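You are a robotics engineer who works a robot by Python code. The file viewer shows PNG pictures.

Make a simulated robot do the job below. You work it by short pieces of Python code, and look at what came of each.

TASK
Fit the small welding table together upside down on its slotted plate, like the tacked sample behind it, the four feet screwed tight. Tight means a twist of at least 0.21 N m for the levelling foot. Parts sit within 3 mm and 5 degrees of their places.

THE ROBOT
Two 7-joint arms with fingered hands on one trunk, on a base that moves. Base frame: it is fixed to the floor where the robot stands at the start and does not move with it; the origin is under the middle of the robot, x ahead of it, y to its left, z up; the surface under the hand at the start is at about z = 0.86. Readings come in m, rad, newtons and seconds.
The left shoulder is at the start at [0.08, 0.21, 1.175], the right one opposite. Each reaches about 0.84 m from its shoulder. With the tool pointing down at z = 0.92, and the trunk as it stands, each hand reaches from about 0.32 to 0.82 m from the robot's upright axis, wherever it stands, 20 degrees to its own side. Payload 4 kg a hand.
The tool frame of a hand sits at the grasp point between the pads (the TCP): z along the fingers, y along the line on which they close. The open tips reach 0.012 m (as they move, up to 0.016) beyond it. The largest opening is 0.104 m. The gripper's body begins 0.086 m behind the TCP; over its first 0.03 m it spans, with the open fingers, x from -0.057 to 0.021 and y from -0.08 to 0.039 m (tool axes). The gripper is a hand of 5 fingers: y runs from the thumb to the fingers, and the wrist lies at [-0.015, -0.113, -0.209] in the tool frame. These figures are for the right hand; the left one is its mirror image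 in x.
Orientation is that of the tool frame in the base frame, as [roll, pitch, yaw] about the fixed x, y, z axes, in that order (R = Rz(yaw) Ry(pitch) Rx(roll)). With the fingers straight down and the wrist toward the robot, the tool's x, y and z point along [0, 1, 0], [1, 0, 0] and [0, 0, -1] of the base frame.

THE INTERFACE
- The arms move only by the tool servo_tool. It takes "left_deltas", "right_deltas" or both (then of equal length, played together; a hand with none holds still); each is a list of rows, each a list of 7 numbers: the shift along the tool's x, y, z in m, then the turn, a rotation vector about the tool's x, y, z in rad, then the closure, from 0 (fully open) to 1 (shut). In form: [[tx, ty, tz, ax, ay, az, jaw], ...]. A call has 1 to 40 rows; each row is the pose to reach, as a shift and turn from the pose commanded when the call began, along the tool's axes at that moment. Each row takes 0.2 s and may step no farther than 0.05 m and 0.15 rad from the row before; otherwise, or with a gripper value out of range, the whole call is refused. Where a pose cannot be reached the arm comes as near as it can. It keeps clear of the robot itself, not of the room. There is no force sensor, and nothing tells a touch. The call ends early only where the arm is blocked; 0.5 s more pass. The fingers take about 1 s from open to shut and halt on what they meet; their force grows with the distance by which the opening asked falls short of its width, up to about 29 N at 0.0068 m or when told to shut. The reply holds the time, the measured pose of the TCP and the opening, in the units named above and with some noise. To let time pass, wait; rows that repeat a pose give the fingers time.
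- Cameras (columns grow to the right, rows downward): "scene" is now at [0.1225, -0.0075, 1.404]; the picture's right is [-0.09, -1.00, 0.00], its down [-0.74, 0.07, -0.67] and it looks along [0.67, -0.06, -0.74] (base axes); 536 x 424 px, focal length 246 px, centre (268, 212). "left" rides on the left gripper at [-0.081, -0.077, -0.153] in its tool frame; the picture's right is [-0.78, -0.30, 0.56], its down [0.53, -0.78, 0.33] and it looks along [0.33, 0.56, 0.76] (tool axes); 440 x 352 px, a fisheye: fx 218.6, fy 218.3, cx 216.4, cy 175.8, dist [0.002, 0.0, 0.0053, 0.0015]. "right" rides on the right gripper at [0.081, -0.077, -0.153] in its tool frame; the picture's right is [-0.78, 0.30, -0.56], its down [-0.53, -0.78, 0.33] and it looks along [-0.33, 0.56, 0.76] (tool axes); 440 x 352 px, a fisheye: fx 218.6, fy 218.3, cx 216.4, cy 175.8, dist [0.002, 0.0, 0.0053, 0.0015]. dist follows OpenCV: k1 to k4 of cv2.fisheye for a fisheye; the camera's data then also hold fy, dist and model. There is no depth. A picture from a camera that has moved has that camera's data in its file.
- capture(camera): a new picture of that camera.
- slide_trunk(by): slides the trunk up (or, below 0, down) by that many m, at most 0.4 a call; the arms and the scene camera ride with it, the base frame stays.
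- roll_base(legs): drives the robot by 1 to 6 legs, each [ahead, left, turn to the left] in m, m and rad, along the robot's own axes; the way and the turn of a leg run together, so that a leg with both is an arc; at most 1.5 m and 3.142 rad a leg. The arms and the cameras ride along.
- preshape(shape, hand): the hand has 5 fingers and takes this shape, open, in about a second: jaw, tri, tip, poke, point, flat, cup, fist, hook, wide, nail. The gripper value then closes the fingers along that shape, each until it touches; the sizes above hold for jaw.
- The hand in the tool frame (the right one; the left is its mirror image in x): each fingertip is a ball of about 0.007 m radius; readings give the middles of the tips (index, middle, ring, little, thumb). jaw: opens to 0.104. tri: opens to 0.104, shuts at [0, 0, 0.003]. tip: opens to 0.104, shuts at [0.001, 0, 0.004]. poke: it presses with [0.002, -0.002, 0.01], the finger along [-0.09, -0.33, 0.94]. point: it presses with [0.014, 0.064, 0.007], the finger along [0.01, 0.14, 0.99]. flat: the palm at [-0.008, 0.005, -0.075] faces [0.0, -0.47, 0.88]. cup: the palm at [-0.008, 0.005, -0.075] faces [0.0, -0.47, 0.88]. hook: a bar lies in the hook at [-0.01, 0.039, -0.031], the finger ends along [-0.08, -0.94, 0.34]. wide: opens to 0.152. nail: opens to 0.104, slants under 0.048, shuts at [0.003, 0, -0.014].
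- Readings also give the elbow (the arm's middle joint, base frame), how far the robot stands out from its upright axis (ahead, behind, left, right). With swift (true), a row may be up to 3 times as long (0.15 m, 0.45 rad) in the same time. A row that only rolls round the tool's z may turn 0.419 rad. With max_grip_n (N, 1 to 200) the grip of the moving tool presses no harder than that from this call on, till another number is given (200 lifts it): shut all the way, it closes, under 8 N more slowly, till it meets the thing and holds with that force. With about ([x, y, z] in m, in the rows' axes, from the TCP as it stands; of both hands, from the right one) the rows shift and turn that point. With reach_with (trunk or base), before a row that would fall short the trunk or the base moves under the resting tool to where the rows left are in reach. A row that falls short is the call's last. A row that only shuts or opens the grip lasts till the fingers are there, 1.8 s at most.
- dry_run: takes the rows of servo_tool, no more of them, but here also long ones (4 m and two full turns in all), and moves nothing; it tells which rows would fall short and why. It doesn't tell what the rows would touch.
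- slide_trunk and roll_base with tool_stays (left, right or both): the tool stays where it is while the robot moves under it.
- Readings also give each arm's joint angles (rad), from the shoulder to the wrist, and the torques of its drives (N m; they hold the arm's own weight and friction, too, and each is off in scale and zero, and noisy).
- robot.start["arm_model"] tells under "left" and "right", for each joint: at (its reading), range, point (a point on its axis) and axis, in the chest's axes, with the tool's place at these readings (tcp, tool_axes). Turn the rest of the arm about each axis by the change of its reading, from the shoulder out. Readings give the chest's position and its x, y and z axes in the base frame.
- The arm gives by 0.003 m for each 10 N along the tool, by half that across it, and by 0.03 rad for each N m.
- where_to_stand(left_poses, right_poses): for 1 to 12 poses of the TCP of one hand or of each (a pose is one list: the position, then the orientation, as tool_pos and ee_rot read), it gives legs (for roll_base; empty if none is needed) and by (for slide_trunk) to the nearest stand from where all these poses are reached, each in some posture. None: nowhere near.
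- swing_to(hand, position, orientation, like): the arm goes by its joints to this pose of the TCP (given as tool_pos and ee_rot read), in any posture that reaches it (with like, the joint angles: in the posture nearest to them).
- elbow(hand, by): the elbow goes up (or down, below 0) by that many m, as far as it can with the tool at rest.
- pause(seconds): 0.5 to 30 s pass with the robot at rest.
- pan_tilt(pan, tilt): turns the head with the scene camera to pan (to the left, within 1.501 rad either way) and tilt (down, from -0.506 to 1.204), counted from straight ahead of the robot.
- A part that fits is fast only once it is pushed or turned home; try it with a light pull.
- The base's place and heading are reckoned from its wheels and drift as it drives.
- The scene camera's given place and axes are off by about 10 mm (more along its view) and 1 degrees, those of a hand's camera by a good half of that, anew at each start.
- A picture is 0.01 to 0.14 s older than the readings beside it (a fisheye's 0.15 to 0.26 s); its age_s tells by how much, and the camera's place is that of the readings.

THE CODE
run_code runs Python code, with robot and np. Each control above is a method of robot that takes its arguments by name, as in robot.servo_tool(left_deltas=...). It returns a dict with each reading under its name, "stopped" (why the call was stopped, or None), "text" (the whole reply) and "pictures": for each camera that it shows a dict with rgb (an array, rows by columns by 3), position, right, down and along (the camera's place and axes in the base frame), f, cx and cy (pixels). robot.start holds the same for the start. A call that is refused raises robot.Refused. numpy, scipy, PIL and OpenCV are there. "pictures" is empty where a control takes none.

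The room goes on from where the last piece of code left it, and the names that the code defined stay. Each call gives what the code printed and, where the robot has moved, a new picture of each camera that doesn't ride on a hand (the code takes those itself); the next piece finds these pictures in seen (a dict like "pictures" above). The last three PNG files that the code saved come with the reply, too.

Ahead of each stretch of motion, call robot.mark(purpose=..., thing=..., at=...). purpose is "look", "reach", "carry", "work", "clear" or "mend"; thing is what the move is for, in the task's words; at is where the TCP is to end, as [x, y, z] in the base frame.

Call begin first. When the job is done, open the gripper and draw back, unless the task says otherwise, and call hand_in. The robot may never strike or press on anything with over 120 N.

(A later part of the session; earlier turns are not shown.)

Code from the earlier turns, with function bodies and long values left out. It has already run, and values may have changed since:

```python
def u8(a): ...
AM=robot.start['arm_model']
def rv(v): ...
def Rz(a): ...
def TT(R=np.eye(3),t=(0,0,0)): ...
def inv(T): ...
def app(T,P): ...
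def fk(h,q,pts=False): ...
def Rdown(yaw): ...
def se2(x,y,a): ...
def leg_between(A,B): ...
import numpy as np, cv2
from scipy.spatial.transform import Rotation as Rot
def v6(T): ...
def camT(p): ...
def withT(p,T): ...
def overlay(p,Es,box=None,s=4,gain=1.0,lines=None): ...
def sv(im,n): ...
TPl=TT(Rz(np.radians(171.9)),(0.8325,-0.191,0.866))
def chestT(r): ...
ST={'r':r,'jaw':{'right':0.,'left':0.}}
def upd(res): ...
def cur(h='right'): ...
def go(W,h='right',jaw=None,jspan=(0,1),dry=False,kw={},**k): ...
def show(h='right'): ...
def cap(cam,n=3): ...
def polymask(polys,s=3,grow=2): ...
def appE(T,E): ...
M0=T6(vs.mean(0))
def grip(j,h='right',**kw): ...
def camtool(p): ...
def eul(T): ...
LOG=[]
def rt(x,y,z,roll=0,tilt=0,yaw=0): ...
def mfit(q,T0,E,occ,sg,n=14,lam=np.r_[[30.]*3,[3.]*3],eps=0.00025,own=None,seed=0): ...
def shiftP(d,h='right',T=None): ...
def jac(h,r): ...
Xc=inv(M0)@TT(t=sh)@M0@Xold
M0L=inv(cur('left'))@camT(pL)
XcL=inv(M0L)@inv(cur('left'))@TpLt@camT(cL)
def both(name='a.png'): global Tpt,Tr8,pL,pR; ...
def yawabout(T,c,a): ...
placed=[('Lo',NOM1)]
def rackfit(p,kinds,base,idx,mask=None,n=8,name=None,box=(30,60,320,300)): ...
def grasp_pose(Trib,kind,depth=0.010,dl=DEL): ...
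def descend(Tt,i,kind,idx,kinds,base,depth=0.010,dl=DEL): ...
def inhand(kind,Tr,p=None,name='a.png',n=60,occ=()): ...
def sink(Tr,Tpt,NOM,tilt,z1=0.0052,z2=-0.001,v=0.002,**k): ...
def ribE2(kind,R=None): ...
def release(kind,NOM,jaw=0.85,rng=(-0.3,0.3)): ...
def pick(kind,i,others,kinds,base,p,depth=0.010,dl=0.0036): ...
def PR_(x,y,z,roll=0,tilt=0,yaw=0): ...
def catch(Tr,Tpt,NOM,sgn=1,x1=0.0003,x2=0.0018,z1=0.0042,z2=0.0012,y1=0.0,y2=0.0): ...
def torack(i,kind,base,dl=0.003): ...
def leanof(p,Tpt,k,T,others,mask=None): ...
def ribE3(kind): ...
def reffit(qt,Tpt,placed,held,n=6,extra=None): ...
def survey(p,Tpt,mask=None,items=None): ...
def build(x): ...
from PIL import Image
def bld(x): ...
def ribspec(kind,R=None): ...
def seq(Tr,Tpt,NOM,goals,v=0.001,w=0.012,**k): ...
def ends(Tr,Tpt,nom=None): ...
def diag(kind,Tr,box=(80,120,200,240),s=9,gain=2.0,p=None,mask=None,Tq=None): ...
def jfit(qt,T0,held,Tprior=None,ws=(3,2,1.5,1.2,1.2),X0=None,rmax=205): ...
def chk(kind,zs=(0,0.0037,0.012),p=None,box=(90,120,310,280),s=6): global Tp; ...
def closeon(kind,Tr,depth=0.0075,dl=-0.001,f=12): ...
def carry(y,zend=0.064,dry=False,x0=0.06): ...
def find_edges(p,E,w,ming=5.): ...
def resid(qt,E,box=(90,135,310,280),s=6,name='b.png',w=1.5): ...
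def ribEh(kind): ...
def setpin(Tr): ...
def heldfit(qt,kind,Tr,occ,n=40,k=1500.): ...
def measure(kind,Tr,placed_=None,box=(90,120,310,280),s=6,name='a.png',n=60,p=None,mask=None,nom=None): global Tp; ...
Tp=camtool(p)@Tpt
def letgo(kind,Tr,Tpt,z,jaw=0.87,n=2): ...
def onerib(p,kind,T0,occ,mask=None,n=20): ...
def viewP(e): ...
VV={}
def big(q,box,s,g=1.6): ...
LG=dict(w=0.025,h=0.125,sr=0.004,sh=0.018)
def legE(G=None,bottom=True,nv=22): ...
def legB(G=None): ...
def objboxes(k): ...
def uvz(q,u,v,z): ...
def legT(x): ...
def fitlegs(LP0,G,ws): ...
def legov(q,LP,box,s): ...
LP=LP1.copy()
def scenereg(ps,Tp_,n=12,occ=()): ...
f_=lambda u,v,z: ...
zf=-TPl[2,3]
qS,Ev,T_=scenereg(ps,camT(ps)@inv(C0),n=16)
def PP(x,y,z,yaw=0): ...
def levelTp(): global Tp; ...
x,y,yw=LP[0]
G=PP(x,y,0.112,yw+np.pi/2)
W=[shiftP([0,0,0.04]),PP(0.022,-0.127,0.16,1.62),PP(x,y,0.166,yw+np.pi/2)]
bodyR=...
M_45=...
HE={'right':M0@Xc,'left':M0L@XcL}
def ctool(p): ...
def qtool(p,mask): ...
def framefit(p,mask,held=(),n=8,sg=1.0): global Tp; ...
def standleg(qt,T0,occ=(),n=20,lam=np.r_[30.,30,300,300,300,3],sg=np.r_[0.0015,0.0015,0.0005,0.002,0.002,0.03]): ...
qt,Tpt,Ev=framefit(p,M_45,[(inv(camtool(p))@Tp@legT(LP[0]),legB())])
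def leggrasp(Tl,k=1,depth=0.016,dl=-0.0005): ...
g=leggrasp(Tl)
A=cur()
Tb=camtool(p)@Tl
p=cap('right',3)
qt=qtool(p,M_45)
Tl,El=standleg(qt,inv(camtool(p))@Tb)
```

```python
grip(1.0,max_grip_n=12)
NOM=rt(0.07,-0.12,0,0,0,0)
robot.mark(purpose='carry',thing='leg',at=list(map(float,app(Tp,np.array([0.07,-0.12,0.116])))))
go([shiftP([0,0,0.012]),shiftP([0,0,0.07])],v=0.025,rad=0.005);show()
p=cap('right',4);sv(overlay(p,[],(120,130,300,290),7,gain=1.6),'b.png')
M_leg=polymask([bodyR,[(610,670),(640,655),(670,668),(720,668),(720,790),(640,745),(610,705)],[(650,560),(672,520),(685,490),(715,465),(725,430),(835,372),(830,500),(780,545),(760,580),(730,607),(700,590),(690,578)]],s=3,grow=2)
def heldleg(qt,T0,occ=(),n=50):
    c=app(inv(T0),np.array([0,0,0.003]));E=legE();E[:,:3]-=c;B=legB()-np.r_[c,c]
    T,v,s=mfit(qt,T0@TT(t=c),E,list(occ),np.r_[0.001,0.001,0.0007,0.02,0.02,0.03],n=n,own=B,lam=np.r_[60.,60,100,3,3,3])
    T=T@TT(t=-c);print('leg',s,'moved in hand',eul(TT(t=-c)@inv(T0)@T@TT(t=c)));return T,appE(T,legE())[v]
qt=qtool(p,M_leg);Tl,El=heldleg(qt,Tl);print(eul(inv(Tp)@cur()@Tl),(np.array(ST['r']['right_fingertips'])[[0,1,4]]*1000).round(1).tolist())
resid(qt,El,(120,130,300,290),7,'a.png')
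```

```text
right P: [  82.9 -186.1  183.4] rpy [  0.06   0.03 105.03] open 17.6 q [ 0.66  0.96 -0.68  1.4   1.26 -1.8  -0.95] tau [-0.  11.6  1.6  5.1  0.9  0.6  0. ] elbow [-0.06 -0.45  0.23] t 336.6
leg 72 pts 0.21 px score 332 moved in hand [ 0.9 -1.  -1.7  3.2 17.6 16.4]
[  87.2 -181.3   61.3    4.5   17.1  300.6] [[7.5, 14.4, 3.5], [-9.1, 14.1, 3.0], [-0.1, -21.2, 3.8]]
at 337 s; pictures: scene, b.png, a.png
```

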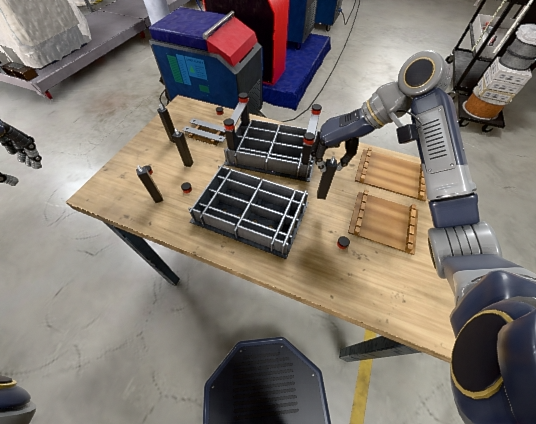

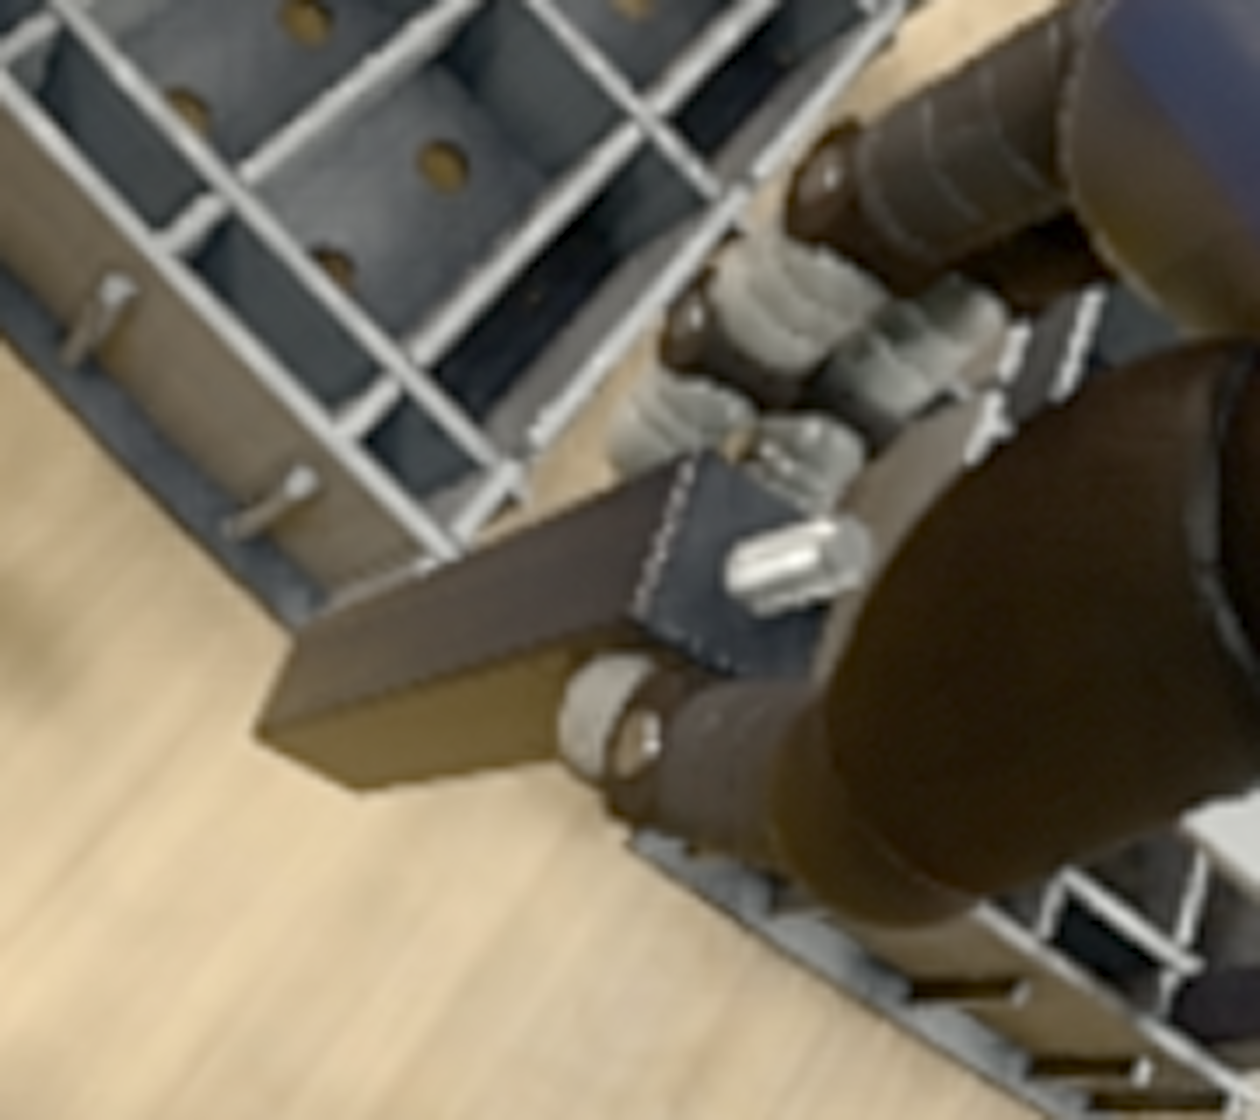

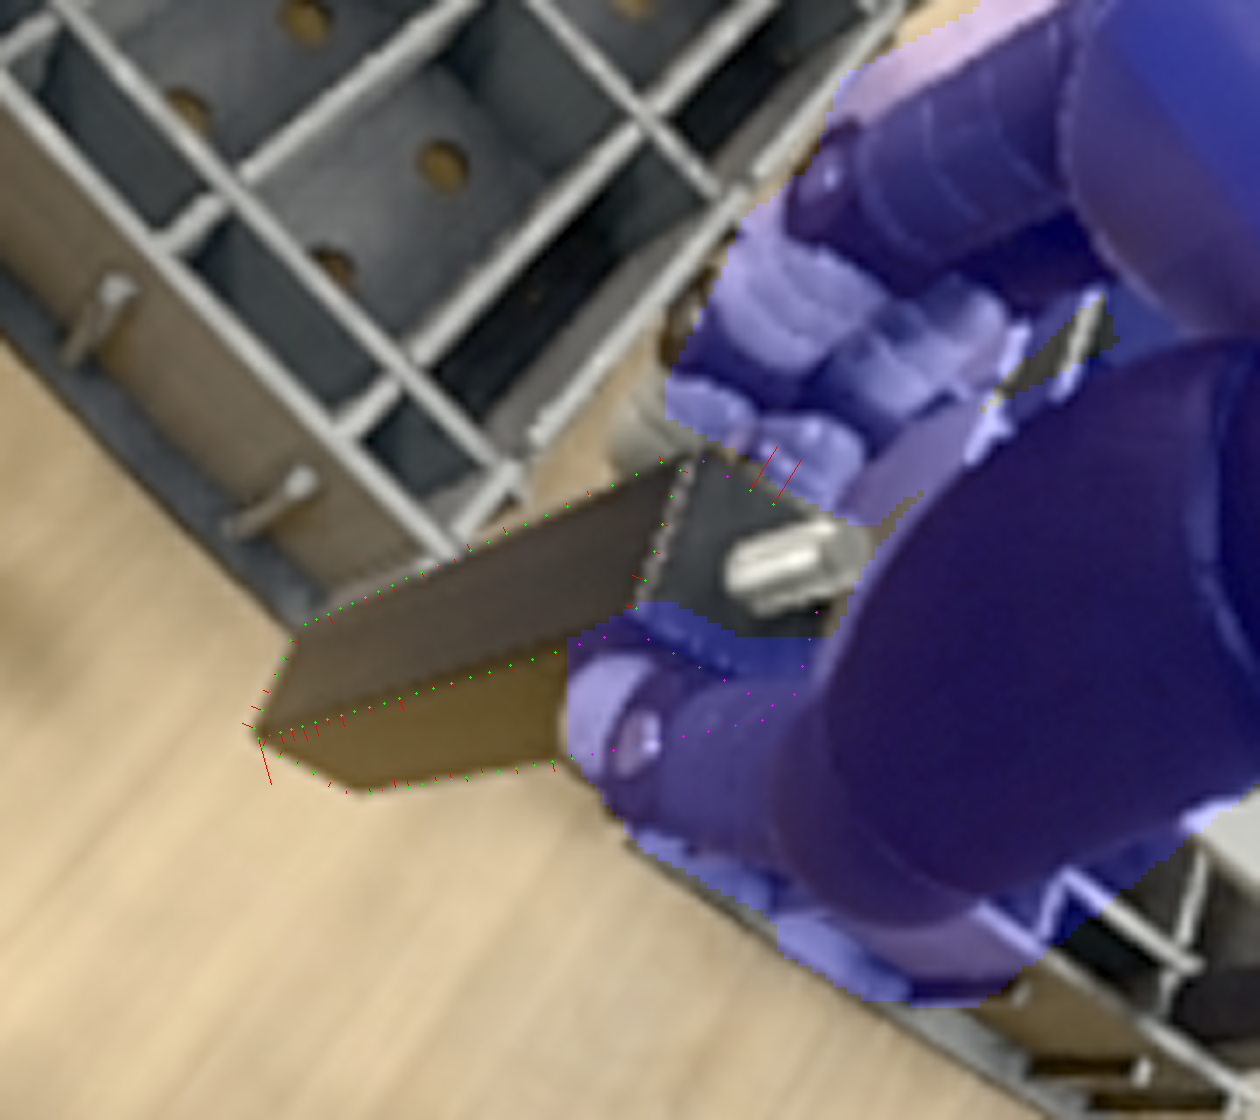

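```python
def mleg(Tl,mask,name='a.png',box=(90,130,290,290),s=6,cam='right'):
    p=cap(cam,4);qt=qtool(p,mask);T0=inv(ctool(p))@Tp
    Tl,El=heldleg(qt,Tl,[(T0@T,objboxes(k)) for k,T in placed])
    qt,Tpt,Ev=framefit(p,mask,[(Tl,legB())])
    D=inv(Tpt@NOM)@Tl;print('LEG vs place',eul(D),'top',(app(D,np.array([0,0,LG['h']]))*1000).round(1))
    sv(overlay(qt,[El,Ev[::2]],box,s,gain=1.5),name);LOG.append((p,Tl,Tpt,'G'));return Tl,Tpt
goal=lambda Tl,x,y,z,ro=0,ti=0,yw=0:Tp@NOM@rt(x,y,z,ro,ti,yw)@inv(Tl)
go([goal(Tl,0.012,-0.045,0.072,0,0,0.22),goal(Tl,-0.001,0.001,0.067)],v=0.025,w=0.1,rad=0.01);show()
Tl,Tpt=mleg(Tl,M_leg)
```

```text
right P: [  65.3 -124.   189.7] rpy [-0.97  0.43 87.95] open 17.6 q [ 0.56  0.91 -0.73  1.56  1.06 -1.64 -0.52] tau [ 0.2 12.2  1.2  4.8  0.4  1.   0. ] elbow [-0.07 -0.43  0.22] t 338.1
leg 72 pts 0.25 px score 270 moved in hand [-0.3 -0.3  3.   0.3 11.6 -3. ]
frame 2145 pts 0.25 px [ -2.6  -5.4   3.8  -4.7   1.8 -16.8]
LEG vs place [-2.5  1.8 70.1  2.8  9.   3.7] top [ -1.4   1.4 198.5]
at 338 s; pictures: scene, a.png
```

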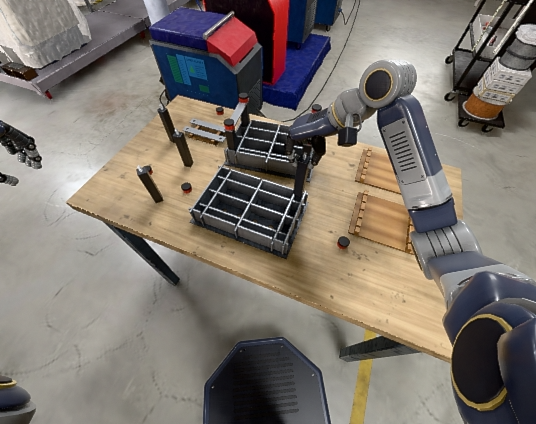

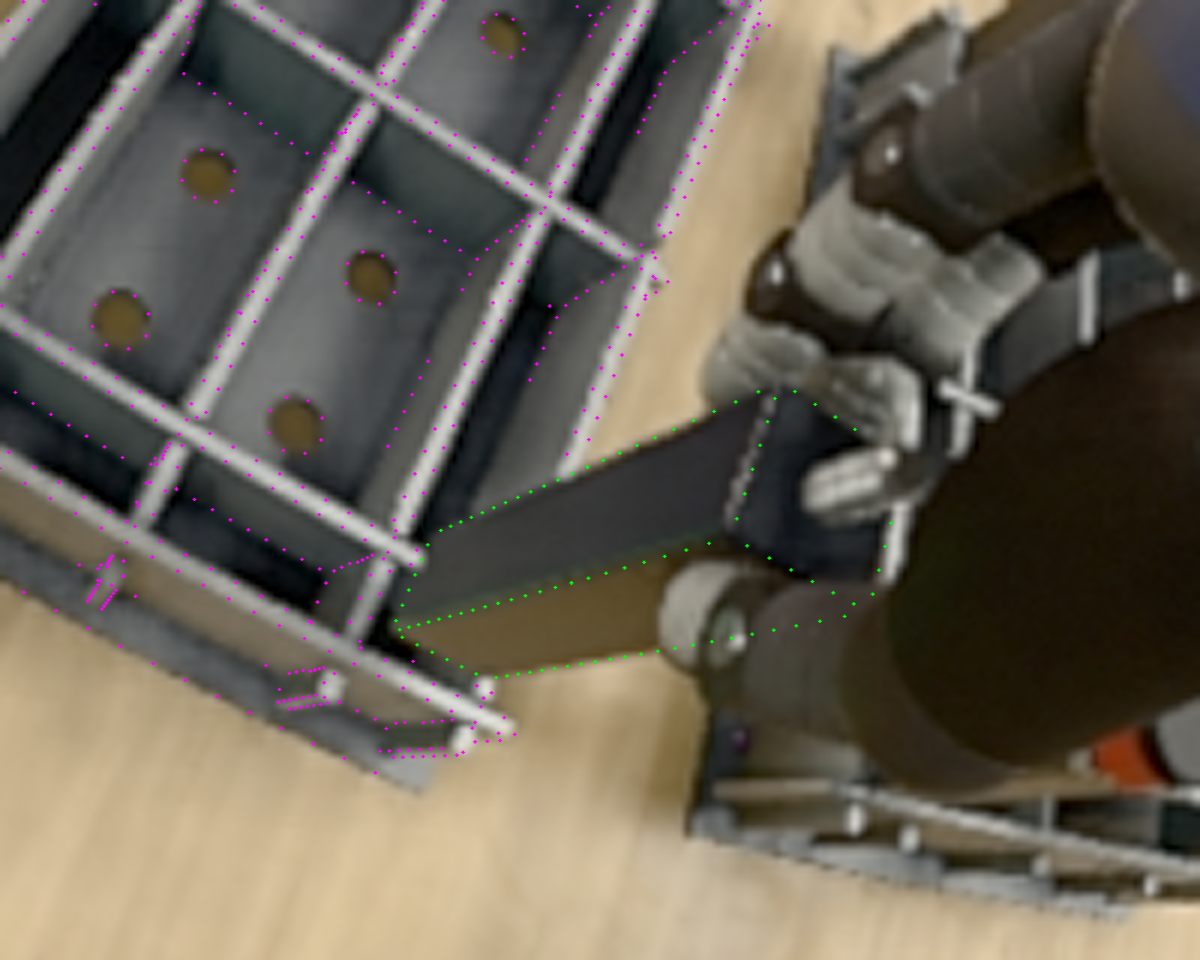

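```python
def heldleg(qt,T0,occ=(),n=50):
    c=app(inv(T0),np.array([0,0,0.003]));E=legE();E[:,:3]-=c;B=legB()-np.r_[c,c]
    T,v,s=mfit(qt,T0@TT(t=c),E,list(occ),np.r_[0.001,0.001,0.0002,0.02,0.02,0.03],n=n,own=B,lam=np.r_[60.,60,2500,3,3,3])
    T=T@TT(t=-c);print('leg',s,'moved in hand',eul(TT(t=-c)@inv(T0)@T@TT(t=c)));return T,appE(T,legE())[v]
Tl=Tl@TT(t=(0.0003,0.0003,-0.0012))
seq(Tl,Tpt,NOM,[(-0.0015,0.0015,0.053,0,0,0),(0.0009,-0.0009,0.0485,0,0,0),(0.0005,-0.0005,0.036,0,0,0)],v=0.004,w=0.02)
Tl,Tpt=mleg(Tl,M_leg)
```

```text
asked [-1.1 -2.2 32.9  2.7 -9.1  3.6] got [ -2.2  -2.2  33.1   5.  -12.   -0.8] F [-0.  -1.2  1. ]
leg 59 pts 0.25 px score 228 moved in hand [ 0.1  0.5  0.  11.7  9.6 -9.5]
frame 2126 pts 0.24 px [ -4.3  -5.9   3.5  -4.    3.7 -14.5]
LEG vs place [ 0.4  0.1 36.1  8.1  5.7 -8.7] top [  1.2  -1.  164.4]
at 341 s; pictures: scene, a.png
```

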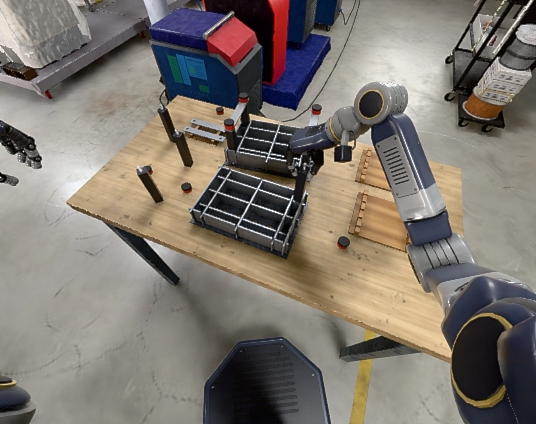

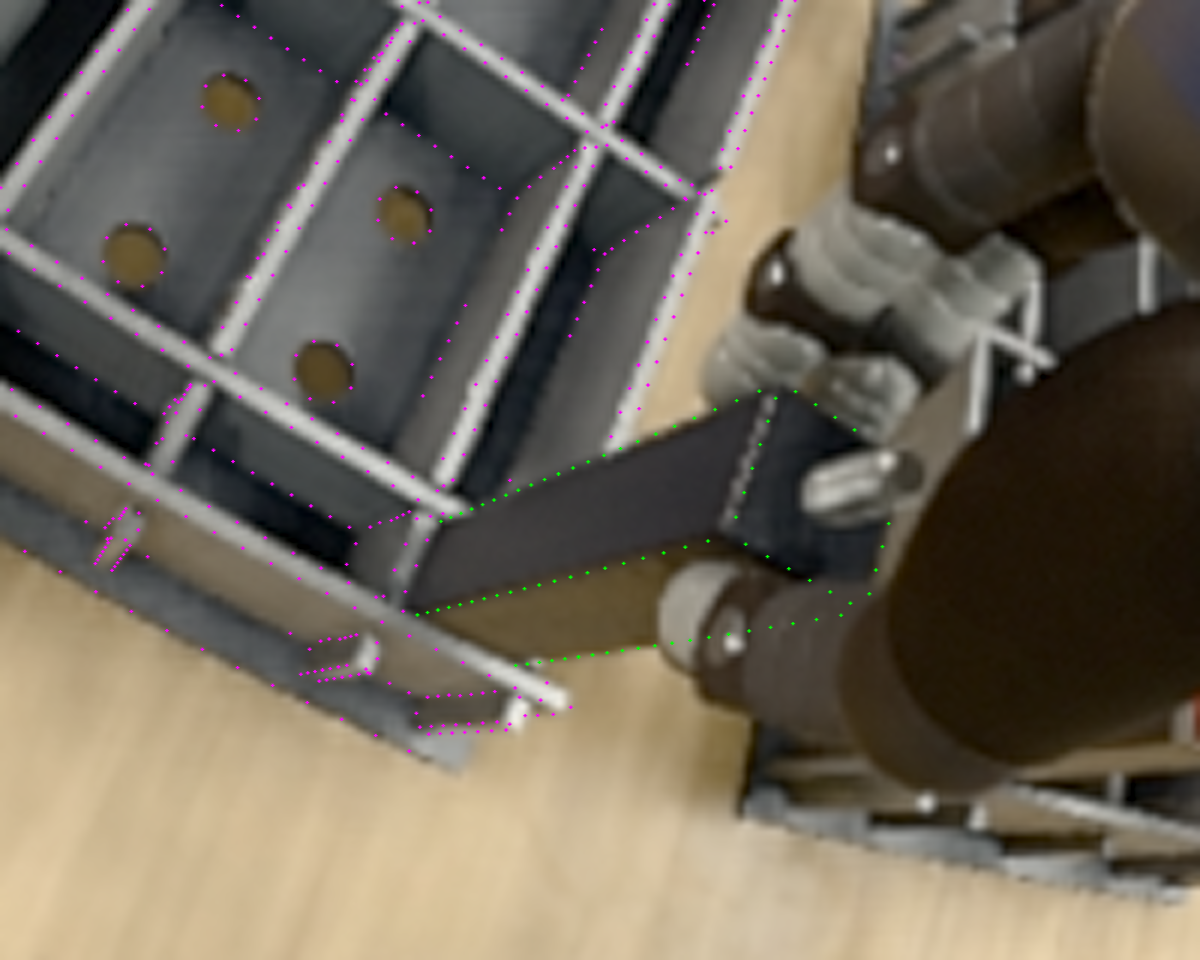

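```python
seq(Tl,Tpt,NOM,[(0,0,0.02,0,0,0),(0,0,0.0,0,0,0)],v=0.008,w=0.02)
Tl,Tpt=mleg(Tl,M_leg)
```

```text
asked [ 2.3  1.1 36.   7.7 -5.9 -8.9] got [ 3.7  2.  36.7  6.9 -4.  -2.9] F [-1.   0.6 -1.2]
leg 34 pts 0.19 px score 134 moved in hand [ -0.    0.3  -0.   -1.1 -14.7  -7.9]
frame 2038 pts 0.24 px [ -3.1  -5.8   2.   -2.4   3.9 -14. ]
LEG vs place [  0.6   0.5   0.9  -1.5 -12.8 -14.8] top [ -1.    0.7 129.3]
at 342 s; pictures: scene, a.png
```

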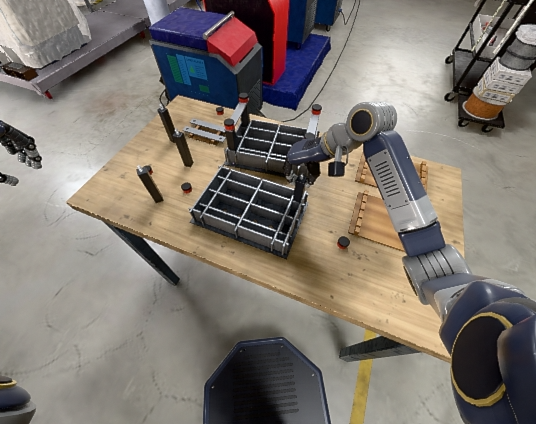

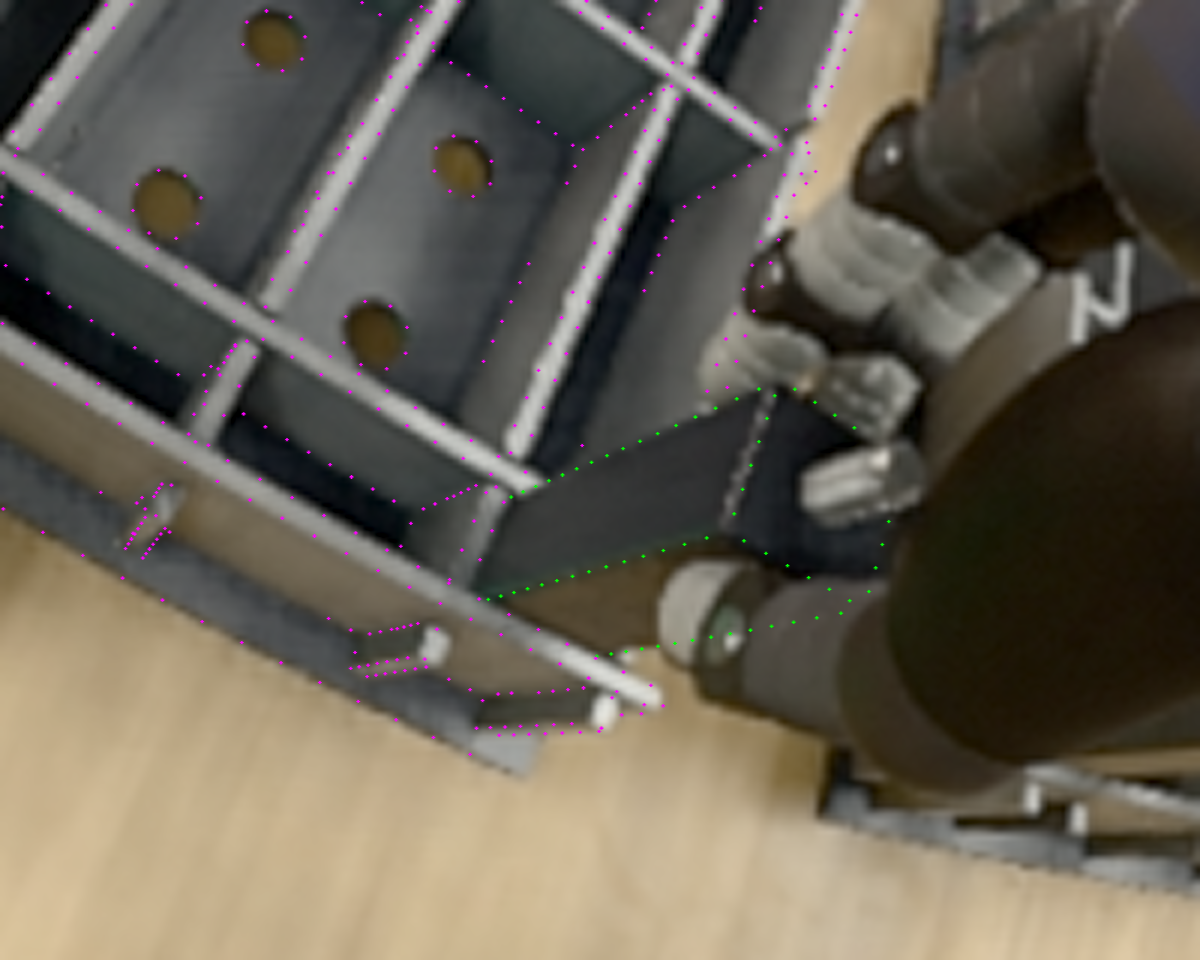

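```python
robot.mark(purpose='clear',thing='leg',at=list(map(float,cur()[:3,3])))
go([cur()],jaw=0.58,nmin=3)
p=cap('right',4);qt,Tpt,Ev=framefit(p,M_45,[(Tl,legB())])
T_,El=standleg(qt,Tpt@NOM,[(Tpt@T,objboxes(k)) for k,T in placed],lam=np.r_[30.,30,60,10,10,3]);print('leg vs place',eul(inv(Tpt@NOM)@T_))
sv(overlay(qt,[El,Ev[::2]],(90,130,290,290),6,gain=1.5),'a.png')
def standT(x,y,hd,dz): return TPl@TT(Rz(hd),(x,y,1.175+dz-TPl[2,3]))
print(eul(inv(standT(-0.463,-0.2497,0.488,0.1))@chestT(ST['r'])))
print(np.round(AM['left']['range'],2).tolist(),ST['r']['left_joint angles'],ST['r']['right_joint angles'])
```

```text
frame 2005 pts 0.24 px [ -3.7  -5.8   3.9  -2.5   4.4 -13.6]
leg 46 pts 0.21 px score 143 [-0.6  0.1  3.7 14.  -4.4 23.9]
leg vs place [-0.6  0.1  3.7 14.  -4.4 23.9]
[ 1.5  0.1 -0.1 -0.8  2.4  2.3]
[[-1.87, 1.87], [-1.15, 2.16], [-2.57, 2.57], [0.03, 2.57], [-2.86, 2.86], [-2.01, 2.01], [-3.0, 3.0]] [1.339, 1.274, -0.946, 1.538, 1.485, -1.569, -0.414] [0.599, 0.756, -0.796, 1.536, 0.955, -1.529, -0.644]
at 344 s; pictures: scene, a.png
```

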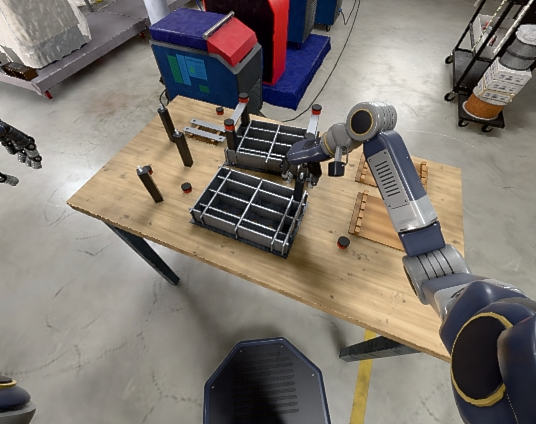

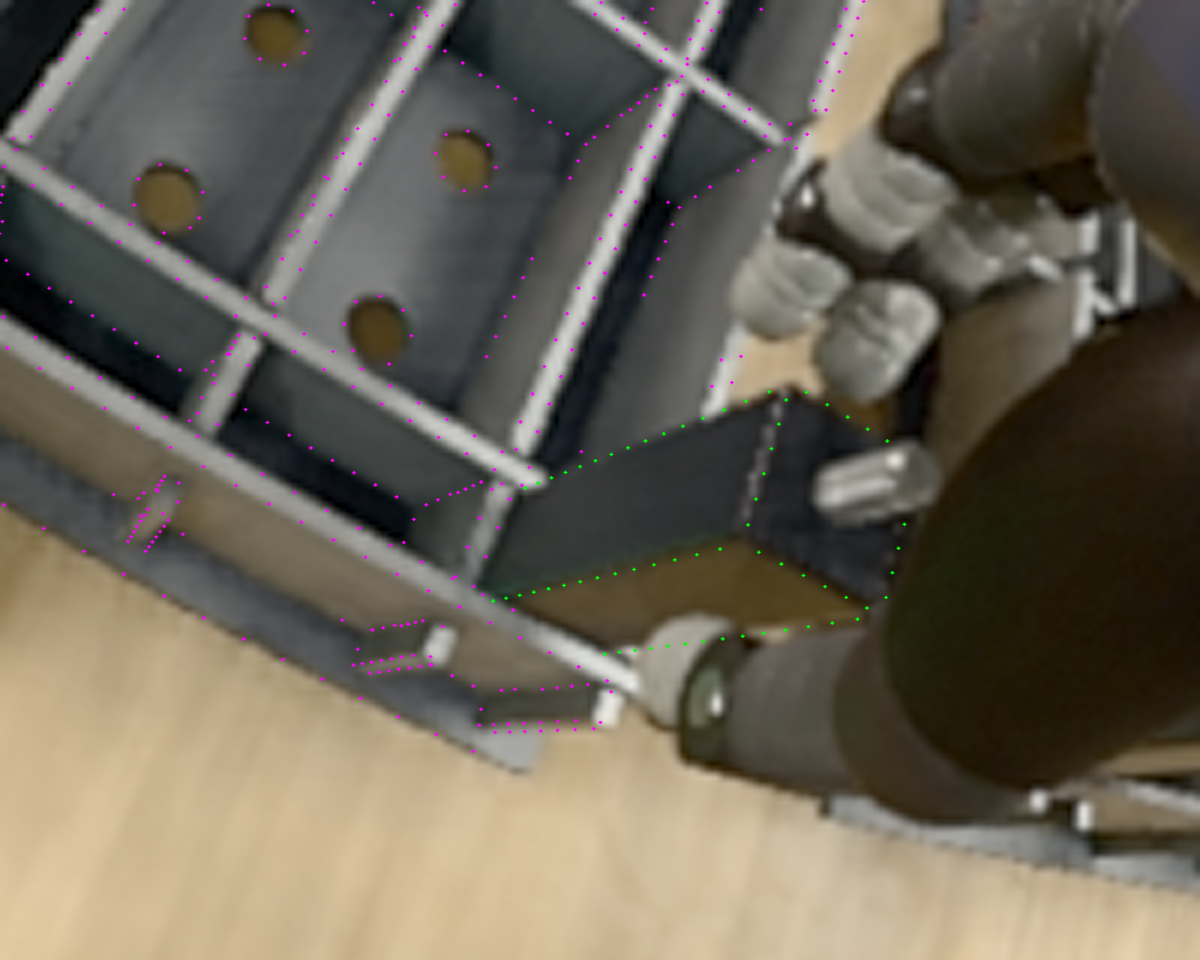

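```python
T_,El=standleg(qt,Tpt@NOM,[(Tpt@T,objboxes(k)) for k,T in placed],lam=np.r_[30.,30,30,1000,1000,3]);print('leg vs place',eul(inv(Tpt@NOM)@T_))
D=v6(inv(Tpt@NOM)@T_);placed.append(('G',NOM@rt(0.0005,0,0)))
def tgtC(Tc,x,y,z,yaw): return inv(Tc)@TPl@TT(Rdown(yaw),(x,y,z))
QN=np.array([0.55,0.55,-0.65,1.6,0.3,-1.4,0.1])
def ik2(h,T,q,it=25):
    rg=np.array(AM[h]['range']);q=q.copy()
    for i in range(it):
        F,P=fk(h,q,True);e=np.r_[T[:3,3]-F[:3,3],Rot.from_matrix(T[:3,:3]@F[:3,:3].T).as_rotvec()]
        if np.abs(e).max()<2e-4 and i>2:break
        m=AM[h];Tq=np.eye(3);J=np.zeros((6,7))
        for j in range(7):
            a=np.array(m['axis'][j]);a/=np.linalg.norm(a);aw=Tq@a;J[:3,j]=np.cross(aw,F[:3,3]-P[j]);J[3:,j]=aw;Tq=Tq@rv(a*(q[j]-m['at'][j]))
        Wt=np.r_[1,1,1,.2,.2,.2];Jw=J*Wt[:,None];Ji=Jw.T@np.linalg.inv(Jw@Jw.T+1e-5*np.eye(6))
        lo=q-rg[:,0];hi=rg[:,1]-q;push=0.15*(np.clip(0.4-lo,0,1)-np.clip(0.4-hi,0,1))+0.01*(QN-q)
        d=Ji@(e*Wt)+(np.eye(7)-Ji@Jw)@push;d*=min(1,0.35/np.abs(d).max());q=np.clip(q+d,rg[:,0],rg[:,1])
    F,P=fk(h,q,True);e=np.r_[T[:3,3]-F[:3,3],0.2*Rot.from_matrix(T[:3,:3]@F[:3,:3].T).as_rotvec()]
    return q,np.linalg.norm(e),np.min(np.minimum(q-rg[:,0],rg[:,1]-q)),P
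def yawrange(h,Tc,x,y,z,y0):
    q0,e,mg,P=ik2(h,tgtC(Tc,x,y,z,y0),QN,60);out=[]
    if e>0.001:return None
    for s in(-1,1):
        q=q0;a=y0
        while abs(a-y0)<3.3:
            q1,e,mg,P=ik2(h,tgtC(Tc,x,y,z,a+s*0.2),q)
            if e>0.001 or mg<0.03 or q1[3]<0.35 or np.hypot(*P[5][:2])<0.27:break
            q=q1;a+=s*0.2
        out.append(round(a,1))
    return out
import time as _t;t0=_t.time()
for st in [(-0.40,0.15,-0.35,0.1),(-0.42,0.12,-0.2,0.15),(-0.42,0.10,0.0,0.15),(-0.45,0.2,-0.45,0.15)]:
    Tc=standT(*st);print('stand',st)
    for h,y0 in(('left',-0.6),('right',0.5)):
        print('  ',h,[(x,y,yawrange(h,Tc,x,y,0.15,y0)) for x,y in[(-.07,.12),(.07,.12),(-.07,-.12),(.07,-.12)]])
    print('   left:',[(n,round(r_[1]*1000),round(r_[2],2)) for n,r_ in[(n,ik2('left',tgtC(Tc,*a),QN,60)) for n,a in dict(leg2=(-.064,.283,.115,-.7),leg2hi=(-.064,.283,.19,-.7),leg3=(.099,.278,.115,.107),leg3b=(.099,.278,.115,-1.46),leg4=(.184,.392,.115,-.44),bar1=(.237,.295,.012,0),bar2=(.288,.295,.012,0),f4=(.393,.314,.005,-0.1),f2=(.004,.224,.005,-.5),f3=(.018,.381,.005,0),pNL=(-.07,.12,.19,-1.57),pNR=(-.07,-.12,.19,-1.57),pFL=(.07,.12,.19,-1.57),barR=(0,-.12,.16,-1.57),barL=(0,.12,.16,-1.57)).items()]],'right f1',ik2('right',tgtC(Tc,0,-.279,.005,0),QN,60)[1:3])
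print(_t.time()-t0)
```

```text
leg 45 pts 0.27 px score 145 [-2.4 -2.9  5.8  0.   0.  -0.7]
leg vs place [-2.4 -2.9  5.8  0.   0.  -0.7]
stand (-0.4, 0.15, -0.35, 0.1)
   left [(-0.07, 0.12, [-0.6, -0.6]), (0.07, 0.12, [-2.4, 0.0]), (-0.07, -0.12, [-3.2, -0.4]), (0.07, -0.12, [-2.4, 0.4])]
   right [(-0.07, 0.12, [0.5, 2.7]), (0.07, 0.12, [-0.7, 2.3]), (-0.07, -0.12, [-0.5, 1.7]), (0.07, -0.12, [-0.9, 1.9])]
   left: [('leg2', 0, np.float64(0.06)), ('leg2hi', 10, np.float64(0.0)), ('leg3', 0, np.float64(0.33)), ('leg3b', 0, np.float64(0.12)), ('leg4', 0, np.float64(0.42)), ('bar1', 0, np.float64(0.83)), ('bar2', 0, np.float64(0.9)), ('f4', 0, np.float64(0.46)), ('f2', 0, np.float64(0.45)), ('f3', 0, np.float64(0.46)), ('pNL', 0, np.float64(0.04)), ('pNR', 0, np.float64(0.47)), ('pFL', 0, np.float64(0.18)), ('barR', 0, np.float64(0.58)), ('barL', 0, np.float64(0.15))] right f1 (np.float64(7.007028161827658e-05), np.float64(0.775650560440305))
stand (-0.42, 0.12, -0.2, 0.15)
   left [(-0.07, 0.12, [-2.4, -0.6]), (0.07, 0.12, [-2.6, 0.4]), (-0.07, -0.12, [-3.2, 0.0]), (0.07, -0.12, [-2.2, 0.8])]
   right [(-0.07, 0.12, [0.5, 2.9]), (0.07, 0.12, [-0.9, 2.3]), (-0.07, -0.12, [-0.9, 1.7]), (0.07, -0.12, [-1.1, 2.1])]
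   left: [('leg2', 0, np.float64(0.28)), ('leg2hi', 0, np.float64(0.03)), ('leg3', 0, np.float64(0.55)), ('leg3b', 0, np.float64(0.29)), ('leg4', 0, np.float64(0.64)), ('bar1', 0, np.float64(1.05)), ('bar2', 0, np.float64(0.79)), ('f4', 240, np.float64(0.0)), ('f2', 0, np.float64(0.7)), ('f3', 0, np.float64(0.73)), ('pNL', 0, np.float64(0.16)), ('pNR', 0, np.float64(0.61)), ('pFL', 0, np.float64(0.33)), ('barR', 0, np.float64(0.72)), ('barL', 0, np.float64(0.29))] right f1 (np.float64(1.0573906533156088e-06), np.float64(0.8930703332633745))
stand (-0.42, 0.1, 0.0, 0.15)
   left [(-0.07, 0.12, [-2.8, -0.6]), (0.07, 0.12, [-2.8, 0.6]), (-0.07, -0.12, [-2.8, 0.4]), (0.07, -0.12, [-1.8, 0.6])]
   right [(-0.07, 0.12, [0.5, 2.9]), (0.07, 0.12, [-0.5, 2.9]), (-0.07, -0.12, [-0.9, 0.9]), (0.07, -0.12, [-0.9, 2.1])]
   left: [('leg2', 0, np.float64(0.31)), ('leg2hi', 0, np.float64(0.11)), ('leg3', 0, np.float64(0.58)), ('leg3b', 0, np.float64(0.38)), ('leg4', 0, np.float64(0.74)), ('bar1', 0, np.float64(0.86)), ('bar2', 0, np.float64(0.49)), ('f4', 335, np.float64(0.0)), ('f2', 0, np.float64(0.82)), ('f3', 0, np.float64(0.84)), ('pNL', 0, np.float64(0.24)), ('pNR', 0, np.float64(0.66)), ('pFL', 0, np.float64(0.4)), ('barR', 0, np.float64(0.77)), ('barL', 0, np.float64(0.37))] right f1 (np.float64(6.510058751121022e-05), np.float64(0.7279276419909761))
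stand (-0.45, 0.2, -0.45, 0.15)
   left [(-0.07, 0.12, [-2.6, 0.0]), (0.07, 0.12, [-2.8, 0.4]), (-0.07, -0.12, [-2.8, 0.4]), (0.07, -0.12, [-2.0, 0.4])]
   right [(-0.07, 0.12, [-0.5, 2.7]), (0.07, 0.12, [-1.3, 1.7]), (-0.07, -0.12, [-1.1, 1.9]), (0.07, -0.12, [-1.9, 1.3])]
   left: [('leg2', 0, np.float64(0.24)), ('leg2hi', 0, np.float64(0.1)), ('leg3', 0, np.float64(0.52)), ('leg3b', 0, np.float64(0.3)), ('leg4', 0, np.float64(0.61)), ('bar1', 0, np.float64(1.01)), ('bar2', 0, np.float64(0.86)), ('f4', 180, np.float64(0.0)), ('f2', 0, np.float64(0.69)), ('f3', 0, np.float64(0.66)), ('pNL', 0, np.float64(0.21)), ('pNR', 0, np.float64(0.64)), ('pFL', 0, np.float64(0.35)), ('barR', 0, np.float64(0.76)), ('barL', 0, np.float64(0.33))] right f1 (np.float64(1.6889907005470876e-06), np.float64(0.9374909654999177))
2.416818618774414
at 344 s; pictures: none, as the robot has not moved
```

```python
PO=dict(leg2=(-.064,.283,.115,-.7),leg2hi=(-.064,.283,.19,-.7),leg3=(.099,.278,.115,.107),leg3b=(.099,.278,.115,-1.46),leg4=(.184,.392,.115,-.44),bar1=(.237,.295,.012,0),bar2=(.288,.295,.012,0),f4=(.393,.314,.005,-0.1),f2=(.004,.224,.005,-.5),f3=(.018,.381,.005,0),pNL=(-.07,.12,.19,-1.57),pNR=(-.07,-.12,.19,-1.57),pFL=(.07,.12,.19,-1.57),barR=(0,-.12,.16,-1.57),barL=(0,.12,.16,-1.57))
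for st in [(-0.40,0.15,-0.35,0.18),(-0.41,0.18,-0.40,0.18),(-0.41,0.18,-0.40,0.12),(-0.41,0.18,-0.40,0.24),(-0.39,0.13,-0.25,0.18)]:
    Tc=standT(*st);print('stand',st)
    for h,y0 in(('left',-0.9),('right',0.7)):
        print('  ',h,[(x,y,yawrange(h,Tc,x,y,0.15,y0)) for x,y in[(-.07,.12),(.07,.12),(-.07,-.12),(.07,-.12)]])
    print('   left:',[(n,round(r_[1]*1000),round(float(r_[2]),2)) for n,r_ in[(n,ik2('left',tgtC(Tc,*a),QN,60)) for n,a in PO.items()]])
    for dz in (0,0.05,0.1,0.15): r_=ik2('left',tgtC(standT(*st[:3],dz),*PO['f4']),QN,60);print('     f4',dz,round(r_[1]*1000),r_[0].round(2))
# the sample's near left foot and the bars
from scipy.optimize import least_squares
sv(overlay(qS,[],(170,85,260,155),14,gain=1.2),'a.png')
```

```text
stand (-0.4, 0.15, -0.35, 0.18)
   left [(-0.07, 0.12, [-2.1, -0.9]), (0.07, 0.12, [-2.7, 0.5]), (-0.07, -0.12, [-3.3, 0.1]), (0.07, -0.12, [-2.3, 0.7])]
   right [(-0.07, 0.12, [0.7, 3.1]), (0.07, 0.12, [-1.3, 2.3]), (-0.07, -0.12, [-1.1, 1.9]), (0.07, -0.12, [-1.3, 2.1])]
   left: [('leg2', 0, 0.26), ('leg2hi', 0, 0.07), ('leg3', 0, 0.58), ('leg3b', 0, 0.26), ('leg4', 0, 0.63), ('bar1', 0, 1.08), ('bar2', 0, 0.97), ('f4', 95, 0.0), ('f2', 0, 0.69), ('f3', 0, 0.71), ('pNL', 0, 0.14), ('pNR', 0, 0.65), ('pFL', 0, 0.32), ('barR', 0, 0.76), ('barL', 0, 0.28)]
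     f4 0 0 [ 0.55  1.06 -0.47  0.73  0.4  -1.09  0.01]
     f4 0.05 0 [ 0.54  1.01 -0.48  0.64  0.41 -0.96 -0.01]
     f4 0.1 0 [ 0.51  1.   -0.48  0.49  0.43 -0.8  -0.05]
     f4 0.15 0 [ 0.45  1.03 -0.47  0.24  0.51 -0.61 -0.14]
stand (-0.41, 0.18, -0.4, 0.18)
   left [(-0.07, 0.12, [-2.5, -0.9]), (0.07, 0.12, [-2.9, 0.5]), (-0.07, -0.12, [-3.1, 0.3]), (0.07, -0.12, [-2.3, 0.5])]
   right [(-0.07, 0.12, [0.5, 2.9]), (0.07, 0.12, [-1.7, 2.1]), (-0.07, -0.12, [-1.1, 1.9]), (0.07, -0.12, [-1.7, 1.7])]
   left: [('leg2', 0, 0.25), ('leg2hi', 0, 0.06), ('leg3', 0, 0.6), ('leg3b', 0, 0.29), ('leg4', 0, 0.64), ('bar1', 0, 1.07), ('bar2', 0, 0.95), ('f4', 77, 0.0), ('f2', 0, 0.71), ('f3', 0, 0.69), ('pNL', 0, 0.2), ('pNR', 0, 0.68), ('pFL', 0, 0.35), ('barR', 0, 0.79), ('barL', 0, 0.33)]
     f4 0 0 [ 0.56  1.07 -0.46  0.72  0.37 -1.08  0.05]
     f4 0.05 0 [ 0.54  1.02 -0.47  0.63  0.37 -0.95  0.04]
     f4 0.1 0 [ 0.51  1.   -0.47  0.48  0.4  -0.8   0.  ]
     f4 0.15 0 [ 0.45  1.04 -0.46  0.22  0.47 -0.6  -0.08]
stand (-0.41, 0.18, -0.4, 0.12)
   left [(-0.07, 0.12, [-2.7, -0.9]), (0.07, 0.12, [-2.5, 0.1]), (-0.07, -0.12, [-3.3, -0.1]), (0.07, -0.12, [-2.3, 0.7])]
   right [(-0.07, 0.12, [0.5, 2.7]), (0.07, 0.12, [-0.9, 2.1]), (-0.07, -0.12, [-0.9, 1.7]), (0.07, -0.12, [-1.3, 1.9])]
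   left: [('leg2', 0, 0.09), ('leg2hi', 26, 0.0), ('leg3', 0, 0.4), ('leg3b', 0, 0.18), ('leg4', 0, 0.48), ('bar1', 0, 0.88), ('bar2', 0, 0.96), ('f4', 0, 0.36), ('f2', 0, 0.52), ('f3', 0, 0.51), ('pNL', 0, 0.11), ('pNR', 0, 0.54), ('pFL', 0, 0.25), ('barR', 0, 0.65), ('barL', 0, 0.23)]
     f4 0 0 [ 0.56  1.07 -0.46  0.72  0.37 -1.08  0.05]
     f4 0.05 0 [ 0.54  1.02 -0.47  0.63  0.37 -0.95  0.04]
     f4 0.1 0 [ 0.51  1.   -0.47  0.48  0.4  -0.8   0.  ]
     f4 0.15 0 [ 0.45  1.04 -0.46  0.22  0.47 -0.6  -0.08]
stand (-0.41, 0.18, -0.4, 0.24)
   left [(-0.07, 0.12, [-2.7, -0.9]), (0.07, 0.12, [-3.3, 0.7]), (-0.07, -0.12, [-2.9, 0.7]), (0.07, -0.12, [-2.1, 0.5])]
   right [(-0.07, 0.12, [0.5, 3.9]), (0.07, 0.12, [-1.5, 1.9]), (-0.07, -0.12, [-1.5, 2.3]), (0.07, -0.12, [-2.1, 1.5])]
   left: [('leg2', 0, 0.43), ('leg2hi', 0, 0.21), ('leg3', 0, 0.74), ('leg3b', 0, 0.41), ('leg4', 0, 0.77), ('bar1', 0, 0.99), ('bar2', 0, 0.72), ('f4', 245, 0.0), ('f2', 0, 0.75), ('f3', 0, 0.78), ('pNL', 0, 0.32), ('pNR', 0, 0.84), ('pFL', 0, 0.47), ('barR', 0, 0.94), ('barL', 0, 0.45)]
     f4 0 0 [ 0.56  1.07 -0.46  0.72  0.37 -1.08  0.05]
     f4 0.05 0 [ 0.54  1.02 -0.47  0.63  0.37 -0.95  0.04]
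     f4 0.1 0 [ 0.51  1.   -0.47  0.48  0.4  -0.8   0.  ]
     f4 0.15 0 [ 0.45  1.04 -0.46  0.22  0.47 -0.6  -0.08]
stand (-0.39, 0.13, -0.25, 0.18)
   left [(-0.07, 0.12, [-2.1, -0.9]), (0.07, 0.12, [-2.9, 0.5]), (-0.07, -0.12, [-3.3, 0.1]), (0.07, -0.12, [-2.3, 0.7])]
   right [(-0.07, 0.12, [0.7, 3.1]), (0.07, 0.12, [-0.9, 2.5]), (-0.07, -0.12, [-1.1, 1.5]), (0.07, -0.12, [-1.3, 2.3])]
   left: [('leg2', 0, 0.28), ('leg2hi', 0, 0.1), ('leg3', 0, 0.6), ('leg3b', 0, 0.28), ('leg4', 0, 0.65), ('bar1', 0, 1.09), ('bar2', 0, 0.93), ('f4', 111, 0.15), ('f2', 0, 0.71), ('f3', 0, 0.73), ('pNL', 0, 0.14), ('pNR', 0, 0.65), ('pFL', 0, 0.33), ('barR', 0, 0.77), ('barL', 0, 0.29)]
     f4 0 0 [ 0.46  1.1  -0.49  0.67  0.44 -1.05 -0.01]
     f4 0.05 0 [ 0.44  1.05 -0.5   0.57  0.45 -0.92 -0.03]
     f4 0.1 0 [ 0.4   1.04 -0.5   0.41  0.48 -0.77 -0.08]
     f4 0.15 0 [ 0.32  1.11 -0.46  0.08  0.59 -0.55 -0.23]
at 344 s; pictures: a.png
```

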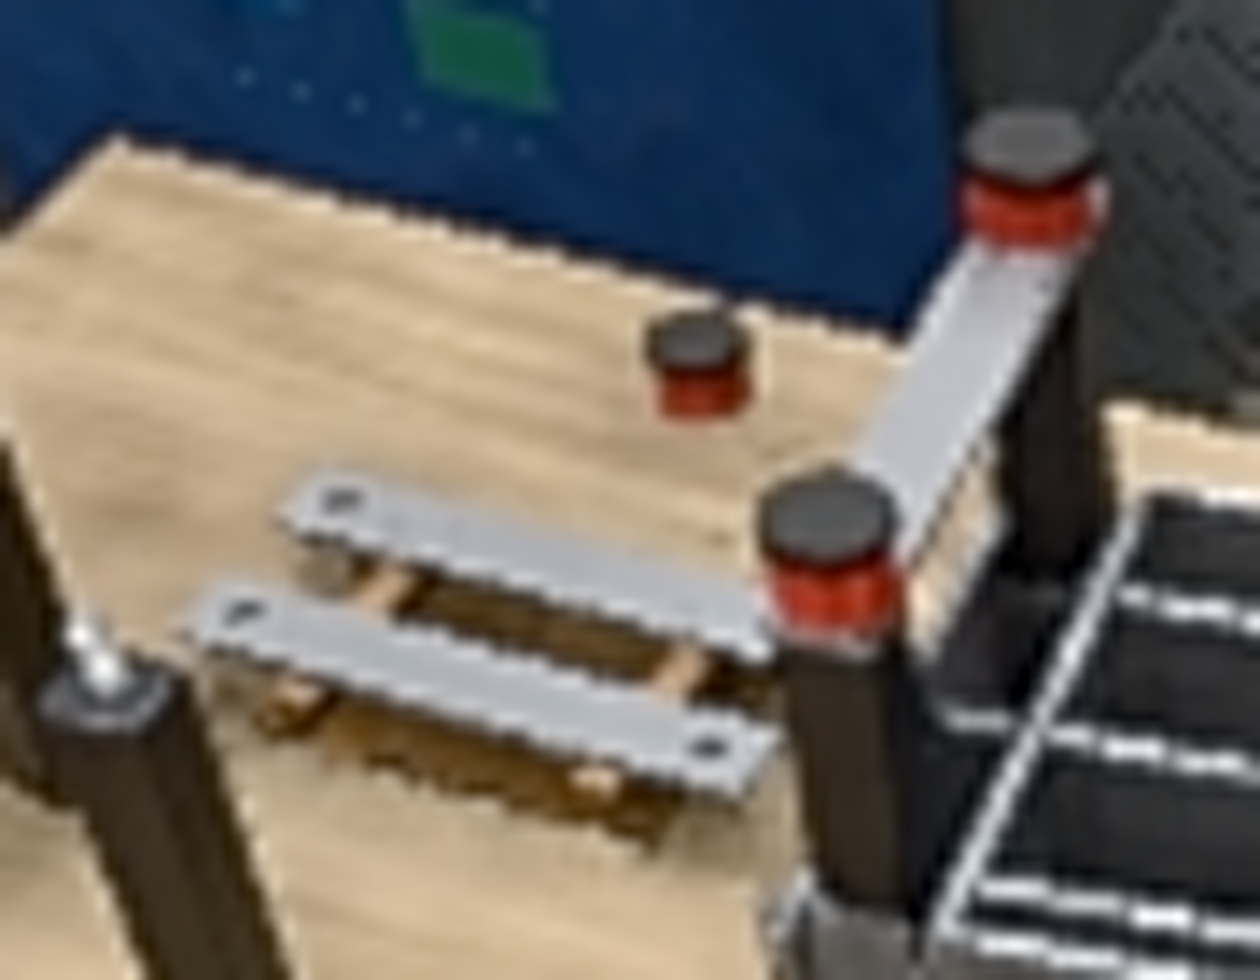

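```python
q=VV[214.4];print('blue cabinet foot',[(uvz(q,u/3,v/3,zf)*1000).round(0) for u,v in[(130,148),(50,100),(357,40),(455,15),(478,25)]])
q=VV[278.6];print([(uvz(q,u/3,v/3,zf)*1000).round(0) for u,v in[(55,235),(305,78),(415,35),(448,40),(865,295)]])
cur_=np.array(ST['r']['robot x, y, heading']);hdP=np.arctan2(TPl[1,0],TPl[0,0])
tg_=np.r_[app(TPl,np.array([-0.41,0.18,0]))[:2],hdP-0.40];print(cur_,tg_,hdP)
show('left')
```

```text
blue cabinet foot [array([-1110.,   714.,  -866.]), array([-1410.,   684.,  -866.]), array([-1132.,  1662.,  -866.]), array([-1107.,  2271.,  -866.]), array([-1014.,  2319.,  -866.])]
[array([-1120.,   711.,  -866.]), array([-1132.,  1638.,  -866.]), array([-1114.,  2233.,  -866.]), array([-1025.,  2336.,  -866.]), array([1024., 2792., -866.])]
(A, B) (x, y, a)
[ 1.326 -0.009 -2.796] [ 1.213  -0.427   2.6002] 3.000220984178253
left P: [-240.4  331.   270.3] rpy [-0.11  0.15 -0.05] open 30.8 q [ 1.34  1.27 -0.95  1.54  1.48 -1.57 -0.41] tau [ 0.7 13.1  5.   1.5  0.4  0.6  0.1] elbow [-0.58  0.24  0.31] t 344.3
at 344 s; pictures: none, as the robot has not moved
```

```python
robot.mark(purpose='clear',thing='leg',at=list(map(float,cur()[:3,3]+[0,0,0.14])))
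upd(robot.slide_trunk(by=0.14));show()
if (inv(TPl)@cur())[2,3]>0.24:
    lg=leg_between(se2(*ST['r']['robot x, y, heading']),se2(*tg_));print(lg)
    robot.mark(purpose='reach',thing='leg',at=list(map(float,app(Tp,np.array([0.099,0.278,0.115])))))
    upd(robot.roll_base(legs=[lg]));print(ST['r']['robot x, y, heading'],ST['r']['chest position']);show();show('left')
    upd(robot.pan_tilt(pan=0.3,tilt=1.02))
```

```text
right P: [  65.1 -124.5  259.7] rpy [-1.89  1.18 88.03] open 42.2 q [ 0.61  0.77 -0.81  1.54  0.97 -1.52 -0.63] tau [ 0.4 10.8  1.5  5.3  0.5  0.6  0.1] elbow [-0.1  -0.44  0.32] t 346.6
[0.07406542371008949, 0.4413472635877289, -0.8869643230013338]
[1.2151, -0.4271, 2.578] [1.217, -0.4211, 1.4139]
right P: [   7.9 -167.6  261. ] rpy [-1.83  1.06 35.67] open 42.2 q [ 0.61  0.77 -0.81  1.54  0.97 -1.52 -0.63] tau [-0.1 10.6  0.9  4.8  0.4  0.9  0.1] elbow [-0.34 -0.23  0.32] t 349.6
left P: [181.2 352.  411.7] rpy [  0.06   0.21 -52.3 ] open 30.8 q [ 1.34  1.28 -0.95  1.54  1.49 -1.57 -0.41] tau [ 1.  12.2  5.   1.6  0.4  0.8  0. ] elbow [-0.1   0.57  0.45] t 349.6
at 351 s; pictures: scene
```

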